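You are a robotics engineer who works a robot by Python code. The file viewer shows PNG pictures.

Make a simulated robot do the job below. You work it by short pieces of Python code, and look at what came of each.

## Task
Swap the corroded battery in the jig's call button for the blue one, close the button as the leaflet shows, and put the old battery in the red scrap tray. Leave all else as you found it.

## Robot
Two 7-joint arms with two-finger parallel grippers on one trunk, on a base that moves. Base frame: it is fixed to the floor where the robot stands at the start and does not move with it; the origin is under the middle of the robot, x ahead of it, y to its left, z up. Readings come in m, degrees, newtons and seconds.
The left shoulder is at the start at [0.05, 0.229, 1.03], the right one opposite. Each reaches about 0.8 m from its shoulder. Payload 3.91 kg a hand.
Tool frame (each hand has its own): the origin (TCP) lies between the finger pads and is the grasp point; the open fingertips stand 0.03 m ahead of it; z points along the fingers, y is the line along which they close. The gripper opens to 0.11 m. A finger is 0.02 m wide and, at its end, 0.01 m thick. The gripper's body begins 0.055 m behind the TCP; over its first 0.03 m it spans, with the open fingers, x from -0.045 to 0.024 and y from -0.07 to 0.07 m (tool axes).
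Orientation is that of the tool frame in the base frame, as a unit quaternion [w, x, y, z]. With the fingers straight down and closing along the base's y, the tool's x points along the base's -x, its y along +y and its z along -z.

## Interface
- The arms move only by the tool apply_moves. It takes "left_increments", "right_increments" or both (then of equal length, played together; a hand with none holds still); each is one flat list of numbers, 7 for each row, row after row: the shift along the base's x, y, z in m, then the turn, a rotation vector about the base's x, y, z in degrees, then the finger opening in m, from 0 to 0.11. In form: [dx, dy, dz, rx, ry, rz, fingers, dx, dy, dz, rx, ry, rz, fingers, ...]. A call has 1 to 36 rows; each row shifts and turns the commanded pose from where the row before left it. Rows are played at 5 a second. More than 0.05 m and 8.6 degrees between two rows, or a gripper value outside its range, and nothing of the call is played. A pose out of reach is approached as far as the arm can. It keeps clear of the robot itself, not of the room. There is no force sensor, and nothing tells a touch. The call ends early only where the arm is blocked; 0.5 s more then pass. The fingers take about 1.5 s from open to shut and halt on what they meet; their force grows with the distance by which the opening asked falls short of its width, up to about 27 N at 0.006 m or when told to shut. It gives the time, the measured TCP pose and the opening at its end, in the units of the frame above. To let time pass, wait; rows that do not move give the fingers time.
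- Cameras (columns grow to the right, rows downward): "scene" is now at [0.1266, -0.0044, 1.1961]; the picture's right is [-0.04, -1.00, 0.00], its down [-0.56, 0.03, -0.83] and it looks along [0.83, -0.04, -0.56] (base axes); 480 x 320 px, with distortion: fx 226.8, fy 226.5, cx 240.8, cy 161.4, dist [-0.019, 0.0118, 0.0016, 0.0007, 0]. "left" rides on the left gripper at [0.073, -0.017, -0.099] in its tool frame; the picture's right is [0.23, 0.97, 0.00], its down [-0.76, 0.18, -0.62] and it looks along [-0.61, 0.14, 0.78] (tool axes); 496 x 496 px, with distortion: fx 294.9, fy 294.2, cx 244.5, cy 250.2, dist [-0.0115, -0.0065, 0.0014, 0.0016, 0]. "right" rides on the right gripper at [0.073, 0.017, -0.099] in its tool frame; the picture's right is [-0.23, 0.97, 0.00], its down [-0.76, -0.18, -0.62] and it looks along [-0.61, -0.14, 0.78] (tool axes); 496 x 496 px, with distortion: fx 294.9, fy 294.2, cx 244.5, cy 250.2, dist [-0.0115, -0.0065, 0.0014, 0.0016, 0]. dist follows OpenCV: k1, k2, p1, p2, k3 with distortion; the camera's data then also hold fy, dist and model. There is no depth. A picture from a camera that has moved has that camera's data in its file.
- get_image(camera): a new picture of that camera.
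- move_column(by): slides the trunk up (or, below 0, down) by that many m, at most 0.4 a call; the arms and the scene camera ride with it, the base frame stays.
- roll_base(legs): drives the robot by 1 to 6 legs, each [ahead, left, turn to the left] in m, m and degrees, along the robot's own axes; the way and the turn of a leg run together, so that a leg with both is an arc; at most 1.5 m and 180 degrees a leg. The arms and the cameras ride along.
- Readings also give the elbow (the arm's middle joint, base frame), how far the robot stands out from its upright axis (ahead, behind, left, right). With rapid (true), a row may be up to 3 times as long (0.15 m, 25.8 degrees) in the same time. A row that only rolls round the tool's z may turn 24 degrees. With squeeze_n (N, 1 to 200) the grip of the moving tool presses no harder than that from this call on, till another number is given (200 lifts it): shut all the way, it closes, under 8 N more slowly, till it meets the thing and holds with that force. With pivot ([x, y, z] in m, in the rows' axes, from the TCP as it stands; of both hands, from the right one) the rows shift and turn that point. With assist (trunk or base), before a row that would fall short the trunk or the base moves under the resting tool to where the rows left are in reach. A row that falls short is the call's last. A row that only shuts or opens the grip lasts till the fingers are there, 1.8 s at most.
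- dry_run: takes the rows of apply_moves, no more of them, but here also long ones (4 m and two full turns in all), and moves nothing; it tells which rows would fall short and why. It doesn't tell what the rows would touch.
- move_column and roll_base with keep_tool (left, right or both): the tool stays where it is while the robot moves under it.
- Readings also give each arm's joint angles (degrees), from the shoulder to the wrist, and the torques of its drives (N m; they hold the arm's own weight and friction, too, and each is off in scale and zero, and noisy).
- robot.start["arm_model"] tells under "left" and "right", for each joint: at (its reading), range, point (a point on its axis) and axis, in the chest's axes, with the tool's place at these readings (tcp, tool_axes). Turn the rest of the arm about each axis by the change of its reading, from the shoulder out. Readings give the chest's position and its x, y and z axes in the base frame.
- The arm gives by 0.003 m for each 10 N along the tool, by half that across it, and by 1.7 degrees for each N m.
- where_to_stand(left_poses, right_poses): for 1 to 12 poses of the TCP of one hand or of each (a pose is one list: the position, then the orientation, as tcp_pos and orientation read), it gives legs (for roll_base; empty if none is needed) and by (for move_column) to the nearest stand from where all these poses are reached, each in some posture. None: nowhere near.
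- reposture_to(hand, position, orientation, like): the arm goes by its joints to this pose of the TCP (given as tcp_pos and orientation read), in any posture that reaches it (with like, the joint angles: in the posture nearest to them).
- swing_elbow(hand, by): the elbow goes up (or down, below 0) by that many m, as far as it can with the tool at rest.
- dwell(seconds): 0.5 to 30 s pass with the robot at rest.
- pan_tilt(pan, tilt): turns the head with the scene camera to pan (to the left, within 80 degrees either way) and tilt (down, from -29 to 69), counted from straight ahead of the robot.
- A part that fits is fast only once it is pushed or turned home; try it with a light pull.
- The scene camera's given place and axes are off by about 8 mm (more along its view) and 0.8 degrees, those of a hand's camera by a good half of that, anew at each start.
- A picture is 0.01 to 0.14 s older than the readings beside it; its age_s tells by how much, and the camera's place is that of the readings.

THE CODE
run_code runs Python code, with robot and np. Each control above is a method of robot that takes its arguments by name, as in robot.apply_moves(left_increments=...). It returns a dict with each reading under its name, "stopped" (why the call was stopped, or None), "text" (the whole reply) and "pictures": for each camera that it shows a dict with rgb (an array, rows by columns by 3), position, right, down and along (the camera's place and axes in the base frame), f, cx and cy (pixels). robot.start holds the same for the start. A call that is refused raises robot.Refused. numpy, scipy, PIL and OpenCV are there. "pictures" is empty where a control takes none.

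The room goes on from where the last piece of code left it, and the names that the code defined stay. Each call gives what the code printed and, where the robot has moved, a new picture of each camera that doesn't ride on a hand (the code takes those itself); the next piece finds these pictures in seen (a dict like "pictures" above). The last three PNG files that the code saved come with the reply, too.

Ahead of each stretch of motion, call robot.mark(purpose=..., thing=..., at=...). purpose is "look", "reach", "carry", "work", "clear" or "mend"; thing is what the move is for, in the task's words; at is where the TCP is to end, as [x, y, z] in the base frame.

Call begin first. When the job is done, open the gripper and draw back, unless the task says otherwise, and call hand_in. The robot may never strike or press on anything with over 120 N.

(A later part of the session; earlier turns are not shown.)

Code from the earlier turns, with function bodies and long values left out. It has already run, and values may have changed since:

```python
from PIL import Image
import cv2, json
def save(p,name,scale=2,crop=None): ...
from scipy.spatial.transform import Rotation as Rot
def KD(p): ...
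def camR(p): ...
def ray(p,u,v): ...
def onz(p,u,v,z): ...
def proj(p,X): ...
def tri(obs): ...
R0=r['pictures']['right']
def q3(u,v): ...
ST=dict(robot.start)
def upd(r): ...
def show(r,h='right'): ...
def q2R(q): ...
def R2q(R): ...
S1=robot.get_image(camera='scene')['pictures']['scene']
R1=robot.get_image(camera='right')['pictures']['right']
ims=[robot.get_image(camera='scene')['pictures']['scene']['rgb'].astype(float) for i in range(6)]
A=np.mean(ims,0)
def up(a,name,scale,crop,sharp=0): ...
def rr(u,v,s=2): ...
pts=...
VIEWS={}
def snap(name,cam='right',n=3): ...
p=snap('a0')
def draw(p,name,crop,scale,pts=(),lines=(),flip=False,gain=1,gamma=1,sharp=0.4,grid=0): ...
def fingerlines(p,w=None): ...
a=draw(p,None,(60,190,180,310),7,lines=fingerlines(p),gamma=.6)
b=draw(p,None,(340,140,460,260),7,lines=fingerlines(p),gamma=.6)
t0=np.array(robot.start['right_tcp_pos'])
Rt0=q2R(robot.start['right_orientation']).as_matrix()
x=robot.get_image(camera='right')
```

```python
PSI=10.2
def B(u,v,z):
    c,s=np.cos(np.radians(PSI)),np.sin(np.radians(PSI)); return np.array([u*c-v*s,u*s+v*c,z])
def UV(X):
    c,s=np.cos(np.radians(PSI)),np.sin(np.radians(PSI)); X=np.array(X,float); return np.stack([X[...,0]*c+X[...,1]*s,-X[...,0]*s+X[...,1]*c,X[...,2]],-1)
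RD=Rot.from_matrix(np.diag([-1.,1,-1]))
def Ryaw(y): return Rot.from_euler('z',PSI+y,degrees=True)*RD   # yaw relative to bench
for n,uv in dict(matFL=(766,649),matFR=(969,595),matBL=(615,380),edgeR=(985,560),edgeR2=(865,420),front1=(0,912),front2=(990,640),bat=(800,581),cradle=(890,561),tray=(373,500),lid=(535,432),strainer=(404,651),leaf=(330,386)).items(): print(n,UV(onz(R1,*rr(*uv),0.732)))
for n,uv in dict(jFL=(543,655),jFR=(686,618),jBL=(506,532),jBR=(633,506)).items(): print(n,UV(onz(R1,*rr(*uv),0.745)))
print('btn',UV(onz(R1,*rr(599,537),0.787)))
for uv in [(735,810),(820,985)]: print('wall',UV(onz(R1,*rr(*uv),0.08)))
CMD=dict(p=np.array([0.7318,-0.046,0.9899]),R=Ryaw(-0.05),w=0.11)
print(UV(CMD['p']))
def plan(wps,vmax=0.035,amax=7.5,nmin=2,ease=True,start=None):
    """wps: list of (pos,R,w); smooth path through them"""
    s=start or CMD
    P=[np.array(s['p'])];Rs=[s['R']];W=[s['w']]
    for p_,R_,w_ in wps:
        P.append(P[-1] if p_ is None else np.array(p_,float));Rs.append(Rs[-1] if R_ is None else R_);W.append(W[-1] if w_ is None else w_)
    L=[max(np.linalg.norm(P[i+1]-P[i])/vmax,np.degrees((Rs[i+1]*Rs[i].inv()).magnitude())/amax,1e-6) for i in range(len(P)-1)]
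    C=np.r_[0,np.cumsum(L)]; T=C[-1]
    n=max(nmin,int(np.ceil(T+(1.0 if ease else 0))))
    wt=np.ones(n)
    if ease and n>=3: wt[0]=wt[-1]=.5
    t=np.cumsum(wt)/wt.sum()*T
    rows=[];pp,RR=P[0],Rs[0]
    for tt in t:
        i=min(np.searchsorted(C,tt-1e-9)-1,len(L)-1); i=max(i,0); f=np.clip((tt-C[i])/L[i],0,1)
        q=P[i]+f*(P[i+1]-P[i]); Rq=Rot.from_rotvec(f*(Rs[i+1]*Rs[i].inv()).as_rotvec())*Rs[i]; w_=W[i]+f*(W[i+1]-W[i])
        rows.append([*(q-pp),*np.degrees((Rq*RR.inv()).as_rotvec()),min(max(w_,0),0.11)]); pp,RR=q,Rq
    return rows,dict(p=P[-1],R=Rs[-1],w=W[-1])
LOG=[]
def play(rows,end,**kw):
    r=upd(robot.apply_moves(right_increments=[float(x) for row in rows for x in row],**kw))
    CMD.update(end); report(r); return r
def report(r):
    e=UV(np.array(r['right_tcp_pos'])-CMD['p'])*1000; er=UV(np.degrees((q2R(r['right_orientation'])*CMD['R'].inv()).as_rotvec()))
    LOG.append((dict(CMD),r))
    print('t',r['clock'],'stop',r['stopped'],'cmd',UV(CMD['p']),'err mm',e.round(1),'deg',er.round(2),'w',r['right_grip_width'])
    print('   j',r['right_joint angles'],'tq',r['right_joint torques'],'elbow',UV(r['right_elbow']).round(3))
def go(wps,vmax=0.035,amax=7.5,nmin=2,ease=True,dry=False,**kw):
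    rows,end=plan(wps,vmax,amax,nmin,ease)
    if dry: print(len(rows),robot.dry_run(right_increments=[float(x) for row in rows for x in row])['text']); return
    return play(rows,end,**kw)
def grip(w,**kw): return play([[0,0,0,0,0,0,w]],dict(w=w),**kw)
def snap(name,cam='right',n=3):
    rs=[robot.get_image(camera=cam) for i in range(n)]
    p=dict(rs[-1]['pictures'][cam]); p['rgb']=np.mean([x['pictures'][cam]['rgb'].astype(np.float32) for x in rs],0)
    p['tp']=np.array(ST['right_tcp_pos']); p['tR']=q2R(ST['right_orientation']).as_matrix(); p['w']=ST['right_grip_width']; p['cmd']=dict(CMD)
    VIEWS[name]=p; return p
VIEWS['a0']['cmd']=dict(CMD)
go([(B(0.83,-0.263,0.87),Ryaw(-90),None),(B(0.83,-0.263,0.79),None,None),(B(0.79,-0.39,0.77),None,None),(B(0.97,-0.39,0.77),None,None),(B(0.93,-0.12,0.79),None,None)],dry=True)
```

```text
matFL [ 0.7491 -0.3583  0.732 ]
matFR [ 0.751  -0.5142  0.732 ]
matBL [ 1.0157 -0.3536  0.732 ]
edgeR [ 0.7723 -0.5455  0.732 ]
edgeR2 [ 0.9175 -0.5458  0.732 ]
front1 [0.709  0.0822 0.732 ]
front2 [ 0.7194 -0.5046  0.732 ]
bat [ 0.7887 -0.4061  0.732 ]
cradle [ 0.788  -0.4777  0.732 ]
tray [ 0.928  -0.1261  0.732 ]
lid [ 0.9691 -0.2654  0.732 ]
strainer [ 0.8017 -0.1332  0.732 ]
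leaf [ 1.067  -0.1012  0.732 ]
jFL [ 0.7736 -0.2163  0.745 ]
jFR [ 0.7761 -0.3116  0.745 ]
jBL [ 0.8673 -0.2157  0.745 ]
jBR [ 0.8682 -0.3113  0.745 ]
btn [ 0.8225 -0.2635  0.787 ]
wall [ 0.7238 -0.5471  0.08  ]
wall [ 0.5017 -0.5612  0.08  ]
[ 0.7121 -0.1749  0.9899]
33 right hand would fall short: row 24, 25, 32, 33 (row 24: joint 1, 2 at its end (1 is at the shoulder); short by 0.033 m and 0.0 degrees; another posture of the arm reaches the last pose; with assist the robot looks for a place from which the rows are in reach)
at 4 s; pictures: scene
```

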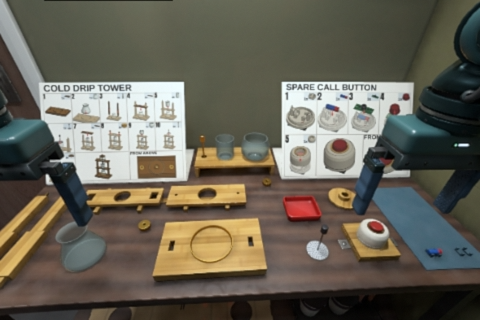

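```python
AM=robot.start['arm_model']['right']
print(np.array(AM['tool_axes']))
def FK(j,full=False):
    Rr=np.eye(3);t=np.zeros(3);pts=[]
    for a,pt,ax,jj in zip(AM['at'],AM['point'],AM['axis'],j):
        pt=np.array(pt);ax=np.array(ax)/np.linalg.norm(ax)
        pts.append(Rr@pt+t)
        Q=Rot.from_rotvec(ax*np.radians(jj-a)).as_matrix()
        t=Rr@(pt-Q@pt)+t; Rr=Rr@Q
    P=Rr@np.array(AM['tcp'])+t; Rt=Rr@np.array(AM['tool_axes']).T
    C=np.array(ST['chest axes']).T; c=np.array(ST['chest position'])
    return (C@P+c,C@Rt,np.array(pts)@C.T+c) if full else (C@P+c,C@Rt)
print(FK(ST['right_joint angles'],True))
from scipy.optimize import least_squares
lo,hi=np.array(AM['range']).T
def IK(P,R,j0):
    def f(j):
        a,b=FK(j); return np.r_[(a-P)*1000,np.degrees(Rot.from_matrix(b@R.as_matrix().T).as_rotvec())*3,(j-j0)*0.003]
    s=least_squares(f,np.clip(j0,lo+3.1,hi-3.1),bounds=(lo+3,hi-3)); return s.x,np.linalg.norm(s.fun[:6])
j0=np.array(ST['right_joint angles'])
for n,P in dict(jigHi=(0.822,-0.263,0.87),jig=(0.822,-0.263,0.785),bat=(0.79,-0.405,0.77),m1=(0.86,-0.40,0.765),m2=(0.90,-0.40,0.765),m3=(0.93,-0.40,0.765),m4=(0.88,-0.47,0.765),tray=(0.92,-0.13,0.775)).items():
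    j,e=IK(B(*P),Ryaw(-90),j0); print(n,j.round(0),round(e,1),UV(FK(j,True)[2][3]))
    go([(B(0.822,-0.263,0.87),Ryaw(-90),None),(B(P[0],P[1],0.85),None,None),(B(*P),None,None)],dry=True)
```

```text
[[-1.      0.0003 -0.0006]
 [ 0.0003  1.      0.0011]
 [ 0.0006  0.0011 -1.    ]]
(array([ 0.7322, -0.0457,  0.9907]), array([[-0.9844, -0.1761,  0.0006],
       [-0.1761,  0.9844, -0.0004],
       [-0.0005, -0.0005, -1.    ]]), array([[ 0.4356, -0.0182,  1.033 ],
       [ 0.4469, -0.0816,  1.033 ],
       [ 0.4767, -0.1469,  1.0923],
       [ 0.5629, -0.2884,  1.2337],
       [ 0.6269, -0.2147,  1.2251],
       [ 0.732 , -0.0456,  1.1807],
       [ 0.7321, -0.0456,  1.1257]]))
jigHi [-35. 144.  11. 103. -47.  53. -69.] 0.0 [ 0.5857 -0.3386  1.2297]
15 every row is in reach
jig [-48. 144.  12. 102. -54.  42. -65.] 0.0 [ 0.6253 -0.3385  1.1894]
16 every row is in reach
bat [-42. 124.   4.  94. -61.  49. -83.] 0.0 [ 0.556  -0.4166  1.1484]
20 every row is in reach
m1 [-58. 132.  15.  77. -50.  52. -90.] 0.0 [ 0.6154 -0.3856  1.1292]
20 every row is in reach
m2 [ -63.  144.    7.   66.  -28.   51. -102.] 2.4 [ 0.6588 -0.3401  1.1298]
20 every row is in reach
m3 [ -63.  144.    9.   65.  -30.   48. -100.] 20.4 [ 0.6592 -0.3395  1.1301]
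21 right hand would fall short: row 20, 21 (row 20: joint 1, 2 at its end (1 is at the shoulder); short by 0.006 m and 0.0 degrees; another posture of the arm reaches the last pose; with assist the robot looks for a place from which the rows are in reach)
m4 [ -63.  140.    0.   60.  -21.   52. -114.] 6.1 [ 0.6456 -0.3592  1.1229]
22 every row is in reach
tray [-63. 144.  40.  95. -68.  47. -47.] 51.0 [ 0.6623 -0.3315  1.1367]
20 right hand would fall short: row 17, 18, 19, 20 (row 17: joint 1, 2 at its end (1 is at the shoulder); short by 0.008 m and 0.0 degrees; another posture of the arm reaches the last pose; with assist the robot looks for a place from which the rows are in reach)
at 4 s; pictures: scene
```

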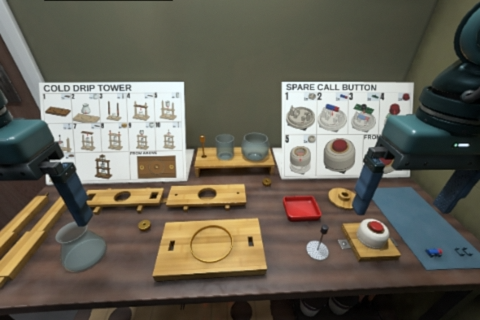

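```python
T=dict(jigHi=(0.822,-0.263,0.87),jig=(0.822,-0.263,0.78),bat=(0.79,-0.405,0.77),m1=(0.86,-0.40,0.765),m3=(0.94,-0.41,0.775),m4=(0.87,-0.47,0.765),tray=(0.915,-0.135,0.775))
for du,dv,dz in [(0,0,-0.06),(0,0,-0.10),(0.03,0,-0.06),(0.04,0.02,-0.06),(0.04,0.03,-0.09)]:
    print(du,dv,dz)
    for n,P in T.items():
        j,e=IK(B(P[0]-du,P[1]-dv,P[2]-dz),Ryaw(-90),j0); print('  ',n,j.round(0),round(e,1),(UV(FK(j,True)[2][3])+[du,dv,dz]).round(3))
L1=snap('l1','left',1)
save(L1['rgb'][::-1,::-1],'l.png',2)
print(UV(onz(S1,*q3(250,755),0.732)),UV(onz(S1,*q3(215,697),0.80)),UV(onz(S1,*q3(215,697),0.83)), UV(ST['left_tcp_pos']))
```

```text
0 0 -0.06
   jigHi [-28. 144.  13. 101. -44.  62. -71.] 0.0 [ 0.561 -0.338  1.188]
   jig [-39. 144.  11. 103. -49.  49. -67.] 0.0 [ 0.6   -0.339  1.158]
   bat [-31. 124.   2.  96. -59.  58. -84.] 0.0 [ 0.531 -0.417  1.112]
   m1 [-49. 131.  14.  79. -51.  59. -89.] 0.0 [ 0.595 -0.389  1.096]
   m3 [ -63.  144.   15.   52.  -32.   65. -102.] 5.1 [ 0.66  -0.338  1.071]
   m4 [ -56.  129.   19.   62.  -48.   66. -102.] 0.0 [ 0.6   -0.398  1.067]
   tray [-63. 144.  49.  90. -67.  61. -48.] 26.8 [ 0.662 -0.33   1.079]
0 0 -0.1
   jigHi [-24. 144.  15.  98. -42.  68. -72.] 0.0 [ 0.547 -0.338  1.156]
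   jig [-33. 144.  12. 103. -47.  54. -69.] 0.0 [ 0.581 -0.339  1.133]
   bat [-25. 125.   1.  95. -57.  63. -85.] 0.0 [ 0.517 -0.414  1.086]
   m1 [-43. 132.  14.  79. -50.  65. -89.] 0.0 [ 0.583 -0.388  1.072]
   m3 [ -63.  141.   26.   48.  -42.   75. -100.] 0.0 [ 0.653 -0.347  1.03 ]
   m4 [ -51.  129.   18.   62.  -49.   70. -102.] 0.0 [ 0.592 -0.397  1.043]
   tray [-63. 144.  55.  87. -67.  70. -49.] 18.3 [ 0.662 -0.329  1.041]
0.03 0 -0.06
   jigHi [-22. 144.   9. 108. -44.  60. -70.] 0.0 [ 0.567 -0.341  1.199]
   jig [-34. 144.   7. 110. -50.  45. -66.] 0.0 [ 0.612 -0.34   1.171]
   bat [-22. 125.  -8. 102. -60.  54. -83.] 0.0 [ 0.54  -0.416  1.126]
   m1 [-42. 128.  10.  87. -55.  58. -86.] 0.0 [ 0.599 -0.401  1.105]
   m3 [-59. 137.  22.  61. -45.  66. -96.] 0.0 [ 0.663 -0.367  1.074]
   m4 [-48. 124.  14.  72. -53.  64. -99.] 0.0 [ 0.601 -0.413  1.077]
   tray [-63. 144.  50.  93. -68.  64. -45.] 11.5 [ 0.692 -0.33   1.079]
0.04 0.02 -0.06
   jigHi [-19. 141.   6. 109. -46.  61. -71.] 0.0 [ 0.563 -0.335  1.194]
   jig [-31. 142.   3. 111. -51.  45. -68.] 0.0 [ 0.609 -0.33   1.171]
   bat [-19. 124. -13. 101. -58.  54. -88.] 0.0 [ 0.54  -0.399  1.127]
   m1 [-40. 125.   8.  86. -56.  59. -88.] 0.0 [ 0.596 -0.391  1.099]
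   m3 [-59. 134.  21.  61. -46.  66. -98.] 0.0 [ 0.664 -0.356  1.073]
   m4 [ -47.  122.   13.   70.  -54.   65. -101.] 0.0 [ 0.602 -0.4    1.072]
   tray [-62. 144.  47.  93. -67.  65. -47.] 0.0 [ 0.701 -0.31   1.083]
0.04 0.03 -0.09
   jigHi [-16. 140.   6. 106. -45.  67. -74.] 0.0 [ 0.549 -0.329  1.166]
   jig [-26. 139.   3. 110. -51.  52. -70.] 0.0 [ 0.588 -0.331  1.146]
   bat [-15. 125. -14.  99. -56.  59. -90.] 0.0 [ 0.528 -0.386  1.106]
   m1 [-36. 125.   8.  84. -56.  64. -90.] 0.0 [ 0.585 -0.383  1.076]
   m3 [ -56.  134.   21.   58.  -46.   71. -100.] 0.0 [ 0.659 -0.347  1.051]
   m4 [ -44.  122.   14.   68.  -54.   69. -103.] 0.0 [ 0.596 -0.39   1.05 ]
   tray [-57. 144.  44.  93. -62.  67. -50.] 0.0 [ 0.689 -0.301  1.074]
[0.8387 0.4174 0.732 ] [0.8391 0.4165 0.8   ] [0.8138 0.39   0.83  ] [0.7061 0.3088 0.9913]
at 4 s; pictures: l.png
```

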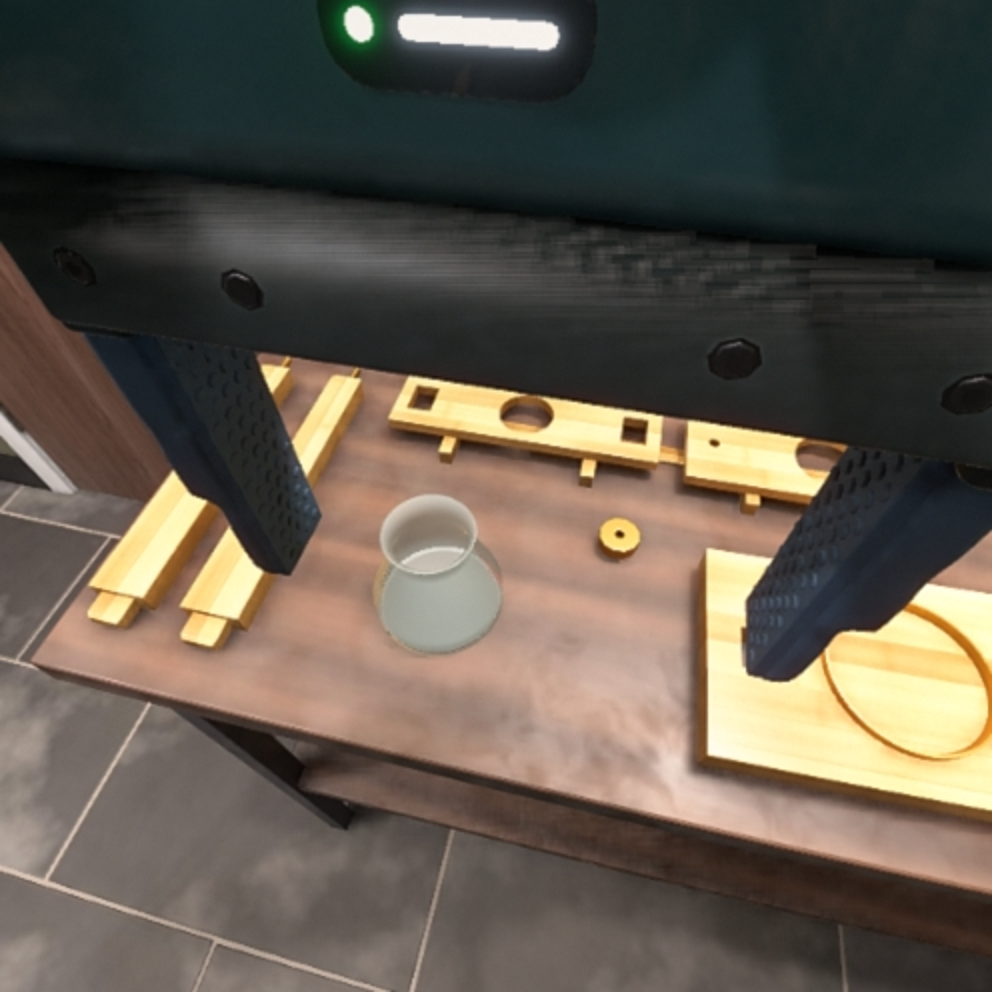

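```python
robot.mark(purpose='reach',thing='call button cover',at=B(0.822,-0.263,0.78).tolist())
r=upd(robot.move_column(by=-0.10)); CMD['p']=CMD['p']+[0,0,-0.10]; report(r)
a1=snap('a1')
r=go([(B(0.822,-0.263,0.85),Ryaw(-90),0.10)])
a2=snap('a2')
save(a1['rgb'][::-1,::-1],'r1.png',2); save(a2['rgb'][::-1,::-1],'r2.png',2)
S2=snap('s2','scene'); save(S2,'s.png',3)
```

```text
t 6.2 stop None cmd [ 0.7121 -0.1749  0.8899] err mm [ 1.3 -0.3  1. ] deg [-0.01 -0.11 -0.05] w 0.11
   j [-16.8, 131.5, 34.4, 123.6, -50.6, 77.6, -132.0] tq [7.05, 4.02, 3.87, -3.7, -0.07, -0.06, 0.07] elbow [ 0.501 -0.384  1.13 ]
t 9.1 stop None cmd [ 0.822 -0.263  0.85 ] err mm [1.1 0.4 1.5] deg [ 0.09  0.07 -0.06] w 0.1005
   j [-30.5, 134.2, 26.2, 99.4, -54.0, 73.9, -64.1] tq [11.39, 5.7, 4.53, -3.85, 0.09, -0.01, 0.03] elbow [ 0.554 -0.376  1.112]
at 9 s; pictures: scene, r1.png, r2.png, s.png
```

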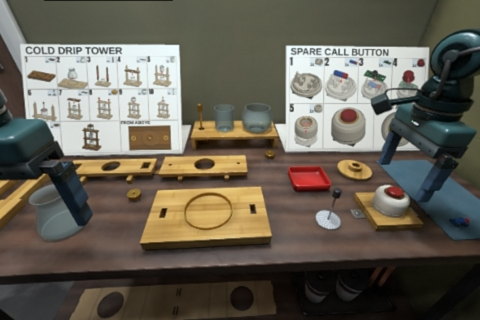

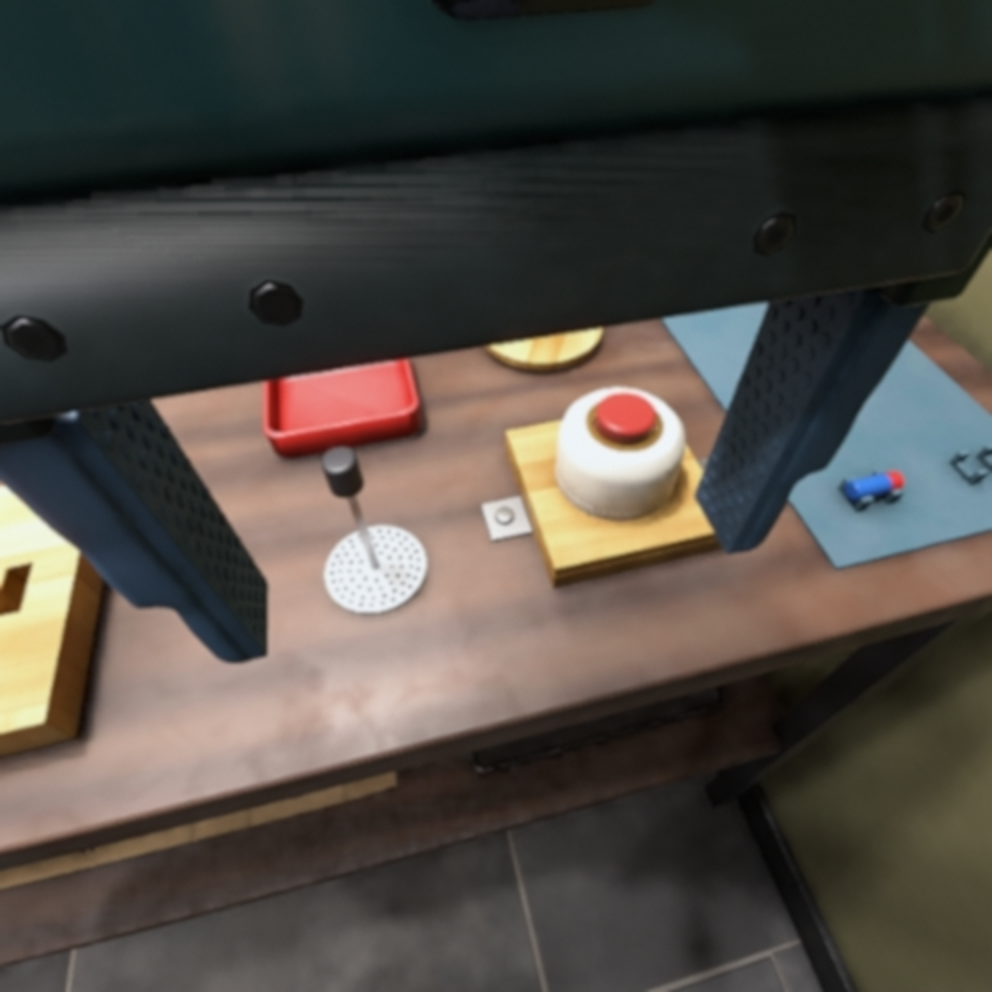

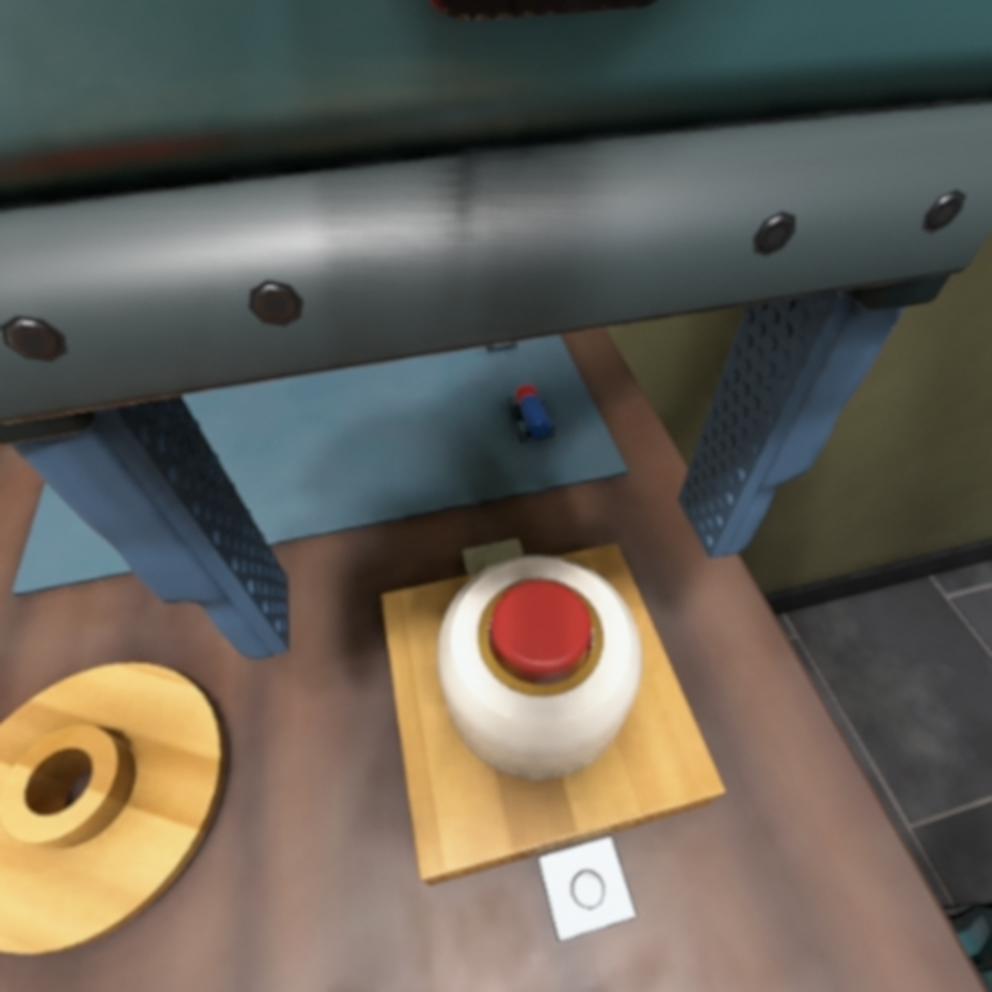

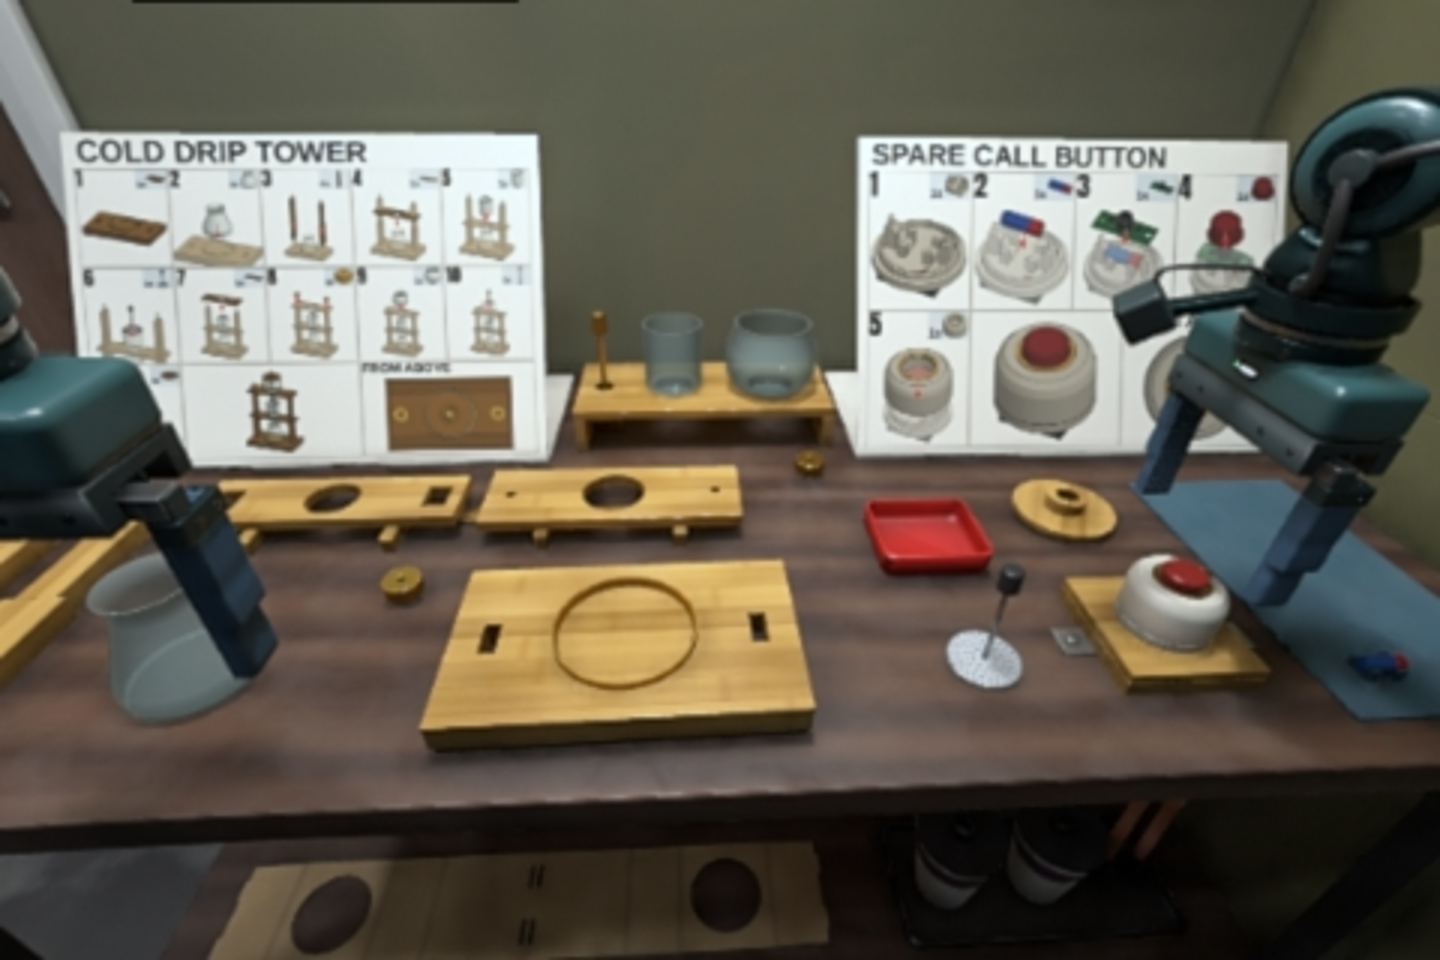

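```python
from scipy.ndimage import map_coordinates, gaussian_filter
RB=Rot.from_euler('z',-PSI,degrees=True).as_matrix()   # base -> bench
HE_t0=np.array([0.073,0.017,-0.099])
M=(np.array([[-0.2285,-0.7621,-0.6058],[0.9735,-0.1793,-0.1418],[-0.0006,-0.6222,0.7829]])+np.array([[-0.2279,-0.7611,-0.6073],[0.9737,-0.1787,-0.1414],[-0.0009,-0.6235,0.7818]]))/2
U_,_,V_=np.linalg.svd(M); HE_R0=U_@V_
Kc,Dc=KD(VIEWS['a0'])
HE=np.zeros(6)   # mm, deg
def he(h=None):
    h=HE if h is None else h
    return HE_t0+h[:3]/1000, Rot.from_rotvec(np.radians(h[3:])).as_matrix()@HE_R0
def pj_tool(X,h=None):
    t,R=he(h); c=(np.atleast_2d(X)-t)@R
    x,y=c[:,0]/c[:,2],c[:,1]/c[:,2]; r2=x*x+y*y; k=1+Dc[0]*r2+Dc[1]*r2*r2
    xd=x*k+2*Dc[2]*x*y+Dc[3]*(r2+2*x*x); yd=y*k+Dc[2]*(r2+2*y*y)+2*Dc[3]*x*y
    return np.c_[495-(Kc[0,0]*xd+Kc[0,2]),495-(Kc[1,1]*yd+Kc[1,2])]   # flipped picture
def vpose(v,d=None):
    v=VIEWS[v] if isinstance(v,str) else v
    d=v.get('d',np.zeros(6)) if d is None else d
    return UV(v['cmd']['p'])+d[:3]/1000, Rot.from_rotvec(np.radians(d[3:])).as_matrix()@RB@v['cmd']['R'].as_matrix()
def pj(v,X,d=None,h=None):
    t,R=vpose(v,d); return pj_tool((np.atleast_2d(X)-t)@R,h)
def ray_tool(a,b):
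    x=cv2.undistortPoints(np.array([[[495-a,495-b]]],float),Kc,Dc)[0,0]; t,R=he(); d=R@[x[0],x[1],1]; return t,d/np.linalg.norm(d)
def vray(v,a,b):
    o,d=ray_tool(a,b); t,R=vpose(v); return t+R@o,R@d
def vz(v,a,b,z,ax=2):
    o,d=vray(v,a,b); return o+d*(z-o[ax])/d[ax]
def vtri(obs):
    A=np.zeros((3,3));b=np.zeros(3)
    for v,x,y in obs:
        o,d=vray(v,x,y);M=np.eye(3)-np.outer(d,d);A+=M;b+=M@o
    X=np.linalg.solve(A,b); return X,[np.round(pj(v,X)[0]-[x,y],1) for v,x,y in obs]
def IM(v): return np.ascontiguousarray(np.array(VIEWS[v]['rgb'],np.float32)[::-1,::-1])
def vdraw(v,name,crop,scale,pts=(),lines=(),**k): return draw(dict(rgb=IM(v)),name,crop,scale,pts,lines,**k)
def h2(a,b,s=2,o=(0,0)): return np.array([o[0]+(a+.5)/s-.5,o[1]+(b+.5)/s-.5])
OBS={'a0':dict(jFL=(543,655),jFR=(686,618),jBL=(506,532),jBR=(633,506),mFL=(766,649),mFR=(969,595),mBL=(615,380),tB=(487,595),tF=(496,626)),
'a1':dict(jFL=(553,572),jBL=(505,431),mFL=(836,567),tB=(481,503),tF=(491,540)),
'a2':dict(jBR=(382,595),jFR=(616,544),jFL=(725,791),jBL=(423,880),mFL=(627,472),mBL=(13,594),tB=(560,940),tF=(636,917))}
FING=[((.01,-.055,.03),(495-132.4,495-218.9)),((-.01,-.055,.03),(495-148.1,495-247.4)),((.01,.055,.03),(495-362.4,495-167.7)),((-.01,.055,.03),(495-362.7,495-204.1))]
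def rect(cu,cv,a,b,ang,z):
    c,s=np.cos(np.radians(ang)),np.sin(np.radians(ang)); return np.array([[cu+x*a*c-y*b*s,cv+x*a*s+y*b*c,z] for x,y in[(-1,1),(-1,-1),(1,-1),(1,1)]])  # FL FR BR BL
def LM(g):
    g=g/1000; J=rect(g[0],g[1],g[2],g[3],g[4]*1000,g[5]); Mt=rect(g[6],g[7],g[8],g[9],g[10]*1000,g[11]); Tb=rect(g[12],g[13],g[14],0.01,g[4]*1000,g[15])
    return dict(jFL=J[0],jFR=J[1],jBR=J[2],jBL=J[3],mFL=Mt[0],mFR=Mt[1],mBR=Mt[2],mBL=Mt[3],tF=Tb[0],tB=Tb[3],tF2=Tb[1],tB2=Tb[2])
g0=np.array([821,-263,47,47,0,745, 882,-435,130,78,0,732, 821,-205,10,733.])
names=list(OBS)
def res(x):
    h=x[:6];g=x[6:22];L=LM(g);out=[h[:3]/4,h[3:]/.5,[(g[15]-g[11]-0.5)/1]]
    for i,n in enumerate(names):
        d=x[22+6*i:28+6*i]; out+= [d[:3]/0.6,d[3:]/0.1]
        for k,uv in OBS[n].items(): out.append((pj(n,L[k],d,h)[0]-h2(*uv))/0.5)
    for X,uv in FING: out.append((pj_tool(X,h)[0]-uv)/1.0)
    return np.concatenate(out)
s=least_squares(res,np.r_[np.zeros(6),g0,np.zeros(18)]); print(s.x[:6],s.x[6:22],s.x[22:].reshape(-1,6)); print(s.fun.round(1))
print(np.sqrt(np.diag(np.linalg.inv(s.jac.T@s.jac)))[:22])
HE=s.x[:6].copy(); G=s.x[6:22].copy()
for i,n in enumerate(names): VIEWS[n]['d']=s.x[22+6*i:28+6*i].copy()
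```

```text
[-0.4513 -1.8258  5.3982 -0.6668 -0.0736  0.2447] [ 812.5097 -256.1166   44.5982   44.8608    0.5362  754.406   873.8523 -419.7168  128.9208   74.2478    0.4628  738.6682  812.0197 -199.6022
   11.3508  738.511 ] [[-0.6375  0.177  -0.3486  0.051   0.0354 -0.0266]
 [ 0.4105 -0.2215  0.1109  0.0123 -0.0121 -0.0102]
 [ 0.227   0.0446  0.2376 -0.0194  0.0308  0.0248]]
[-0.1 -0.5  1.3 -1.3 -0.1  0.5 -0.7 -1.1  0.3 -0.6  0.5  0.4 -0.3  1.4  0.5  0.7  2.   0.5  1.  -1.5  0.  -0.8  0.7 -0.1 -0.3  0.2 -1.1  0.1 -0.9
 -0.7 -1.   0.7 -0.4  0.2  0.1 -0.1 -0.1  1.  -2.3 -0.   0.1 -0.2  0.9 -0.4  1.4 -0.3 -0.4  0.4  0.1  0.4 -0.2  0.3  0.2  0.6 -0.1 -0.2 -0.7 -0.1
  1.  -0.5  0.6 -0.8 -0.8  0.3  0.2 -0.1  0.4  0.4 -0.9  0.4  1.2 -1.3 -1.3  0.2  1.   0.8 -1.2]
[0.5819 0.6228 0.5843 0.1637 0.1885 0.2232 0.6033 0.6795 0.258  0.2683 0.264  1.2755 1.0576 1.4403 0.7175 0.6053 0.281  1.4463 0.6779 0.5869 0.1808
 1.3799]
at 9 s; pictures: none, as the robot has not moved
```

```python
def circ(c,r,n=73,a0=0,a1=360):
    t=np.radians(np.linspace(a0,a1,n)); return np.c_[c[0]+r*np.cos(t),c[1]+r*np.sin(t),np.full(n,c[2])]
print(vtri([('a0',*h2(599,535)),('a1',*h2(626,413)),('a2',*h2(541,625))]))
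C0=np.array([0.8125,-0.2561])
def cov(v): return [pj(v,circ([*C0,z],r)) for z,r in[(0.7544,0.031),(0.782,0.031),(0.795,0.017),(0.800,0.0135)]]
a=vdraw('a2',None,(205,265,335,400),6); b=vdraw('a2',None,(205,265,335,400),6,lines=cov('a2'))
c=vdraw('a1',None,(267,182,354,272),9); d=vdraw('a1',None,(267,182,354,272),9,lines=cov('a1'))
Image.fromarray(np.vstack([np.hstack([a,b]),np.hstack([c[:,:780],d[:,:780]])])).save('f.png')
up(S2['rgb'],'s2.png',10,(284,42,432,155),0.8)
```

```text
(array([ 0.8128, -0.2558,  0.7986]), [array([0.2, 0.1]), array([-0.3, -0.1]), array([-0.1, -0.1])])
at 9 s; pictures: f.png, s2.png
```

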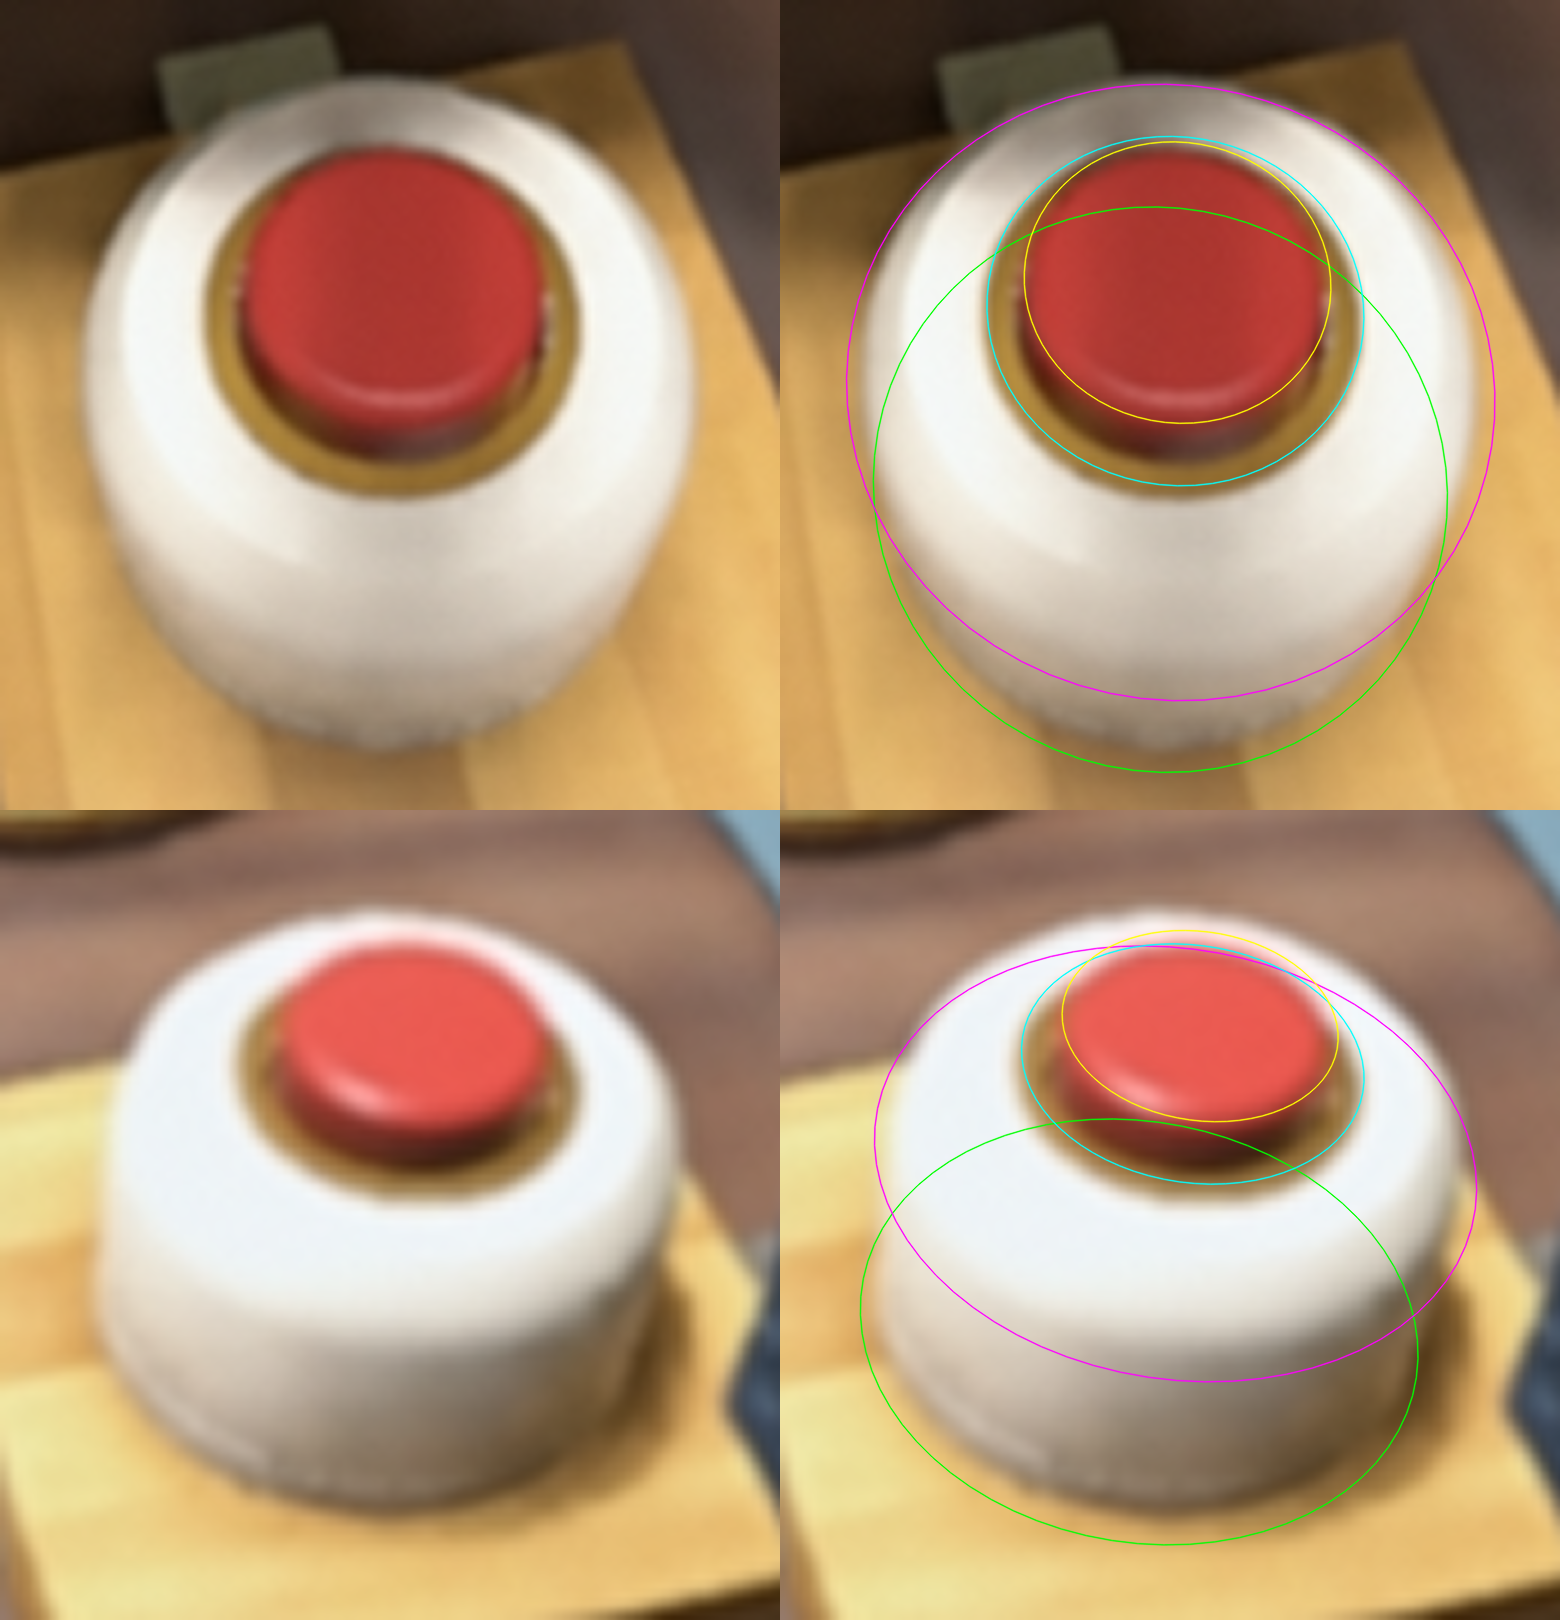

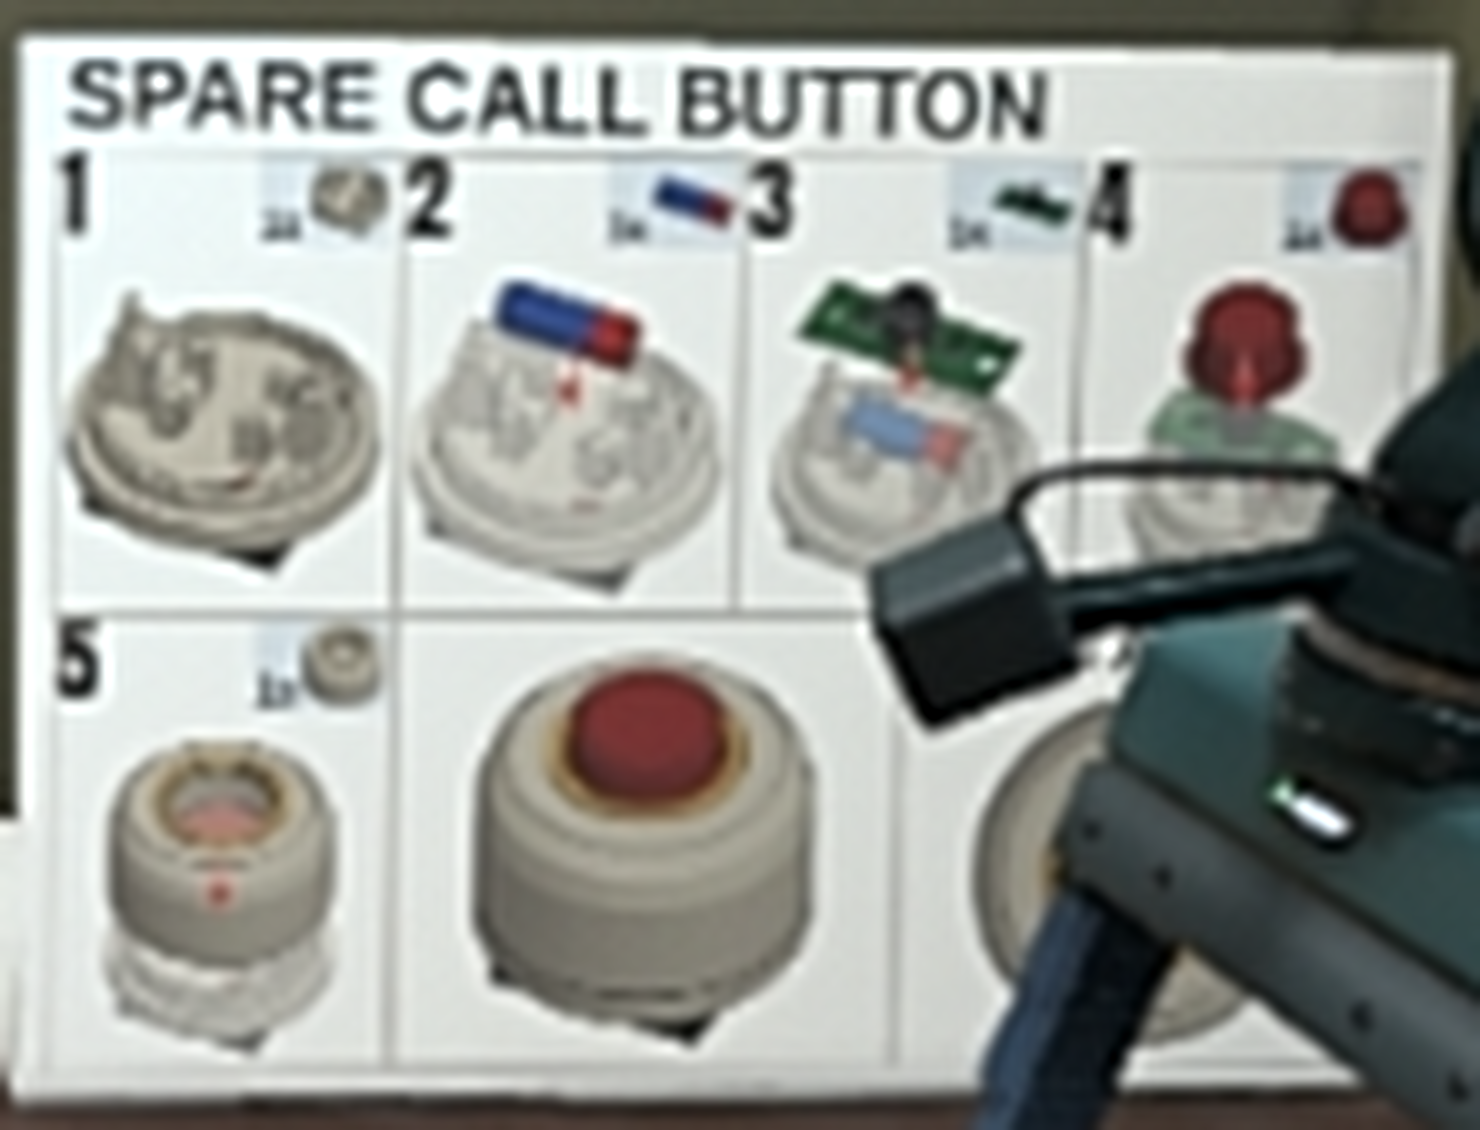

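```python
robot.mark(purpose='reach',thing='call button cover',at=B(0.8126,-0.256,0.795).tolist())
r=go([(B(0.8126,-0.256,0.825),None,0.08),(B(0.8126,-0.256,0.795),None,0.072)],vmax=0.018)
a3=snap('a3')
def jiglines(v):
    L=LM(G); return [pj(v,np.array([L[k] for k in('jFL','jFR','jBR','jBL','jFL')]))]
def flines(w):
    return [pj_tool(np.array([[.01,s*w/2,-.02],[.01,s*w/2,.03],[-.01,s*w/2,.03],[-.01,s*w/2,-.02],[-.01,s*w/2,.03],[.01,s*w/2,.03],[.01,s*(w/2+.01),.03],[.01,s*(w/2+.01),.01]])) for s in(1,-1)]
vdraw('a3','f.png',(90,140,440,420),4,lines=jiglines('a3')+flines(0.072)+[pj('a3',circ([0.8127,-0.256,0.7935],0.017))]);
```

```text
t 10.8 stop None cmd [ 0.8126 -0.256   0.795 ] err mm [ 1.3  0.  -0.6] deg [-0.07  0.09 -0.22] w 0.0717
   j [-34.5, 133.5, 23.5, 105.1, -58.5, 65.2, -59.9] tq [10.37, 5.4, 4.84, -3.49, 0.07, 0.09, -0.03] elbow [ 0.563 -0.379  1.104]
at 11 s; pictures: scene, f.png
```

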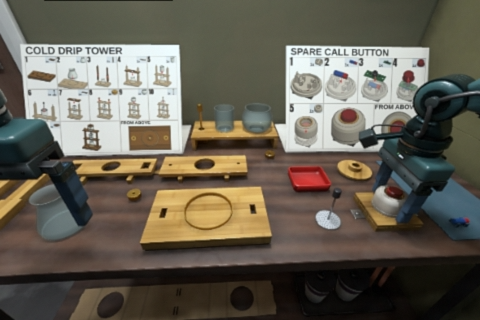

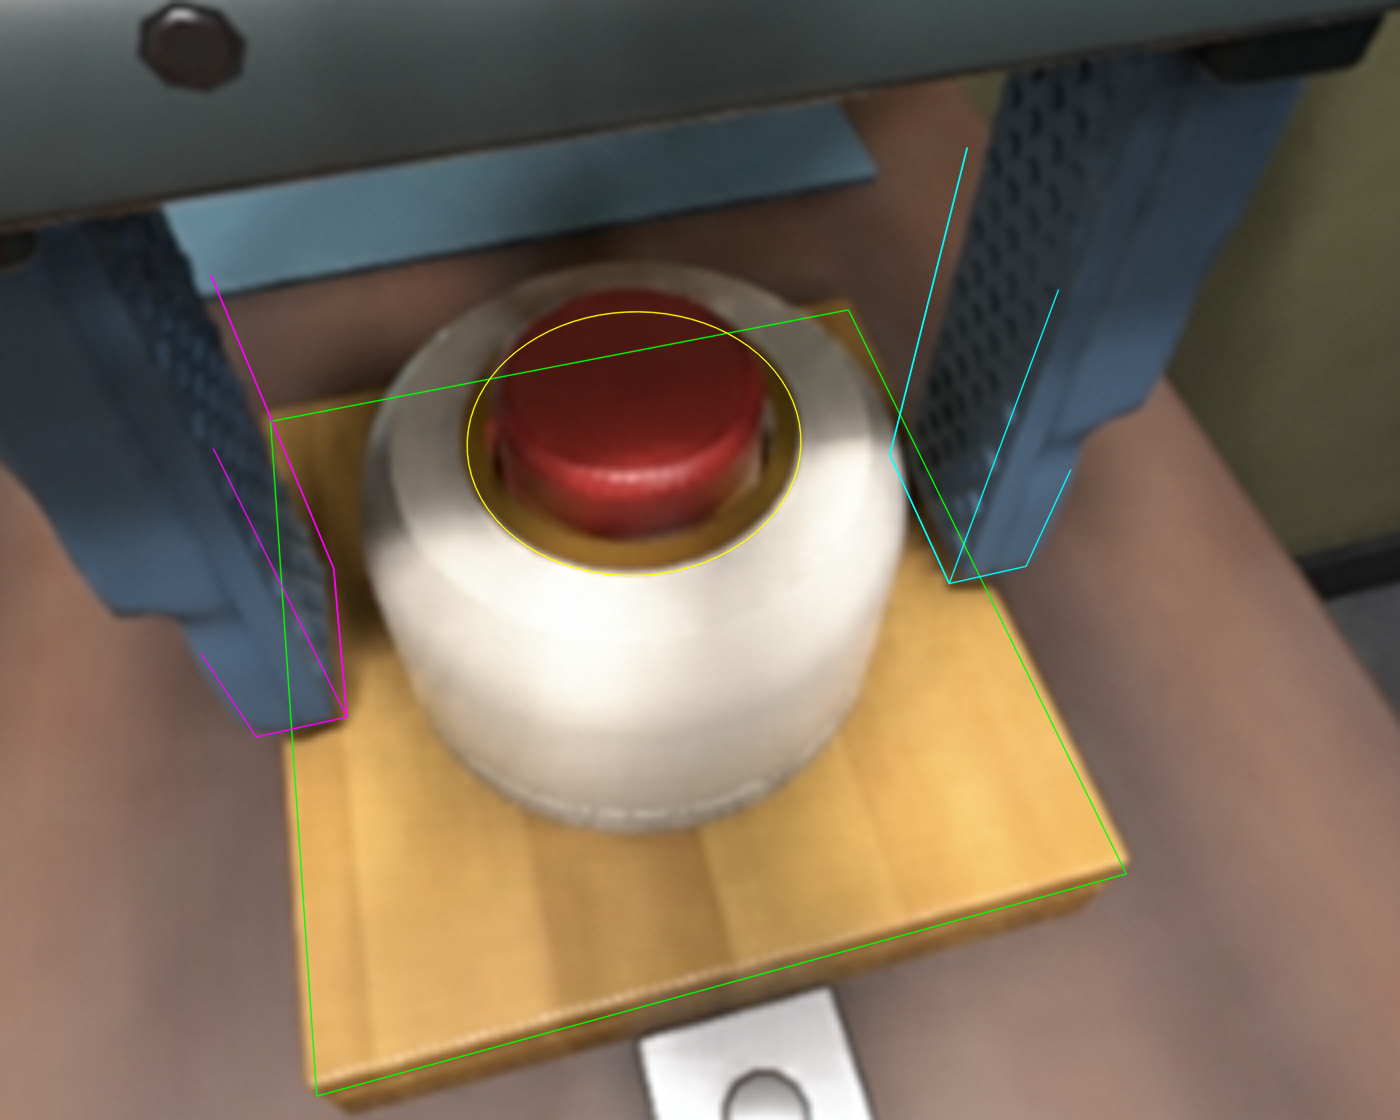

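```python
r=grip(0.0)
a4=snap('a4')
robot.mark(purpose='work',thing='call button cover, pull off',at=B(0.8126,-0.256,0.805).tolist())
r=go([(B(0.8126,-0.256,0.805),None,None)],vmax=0.003)
a5=snap('a5')
a=vdraw('a4',None,(130,170,400,430),3); b=vdraw('a5',None,(130,170,400,430),3)
Image.fromarray(np.hstack([a,b])).save('f.png')
```

```text
t 11.8 stop None cmd [ 0.8126 -0.256   0.795 ] err mm [ 1.4  0.1 -0.5] deg [-0.07  0.09 -0.22] w 0.0584
   j [-34.6, 133.5, 23.6, 105.1, -58.5, 65.2, -59.9] tq [10.87, 5.12, 4.52, -3.16, 0.02, 0.02, 0.0] elbow [ 0.563 -0.379  1.104]
t 13.2 stop None cmd [ 0.8126 -0.256   0.805 ] err mm [ 1.9 -0.6  0.3] deg [-0.07  0.09 -0.22] w 0.0584
   j [-33.4, 133.5, 23.9, 104.7, -57.7, 66.7, -60.4] tq [11.22, 5.42, 4.98, -3.47, 0.05, 0.02, -0.01] elbow [ 0.56  -0.378  1.104]
at 13 s; pictures: scene, f.png
```

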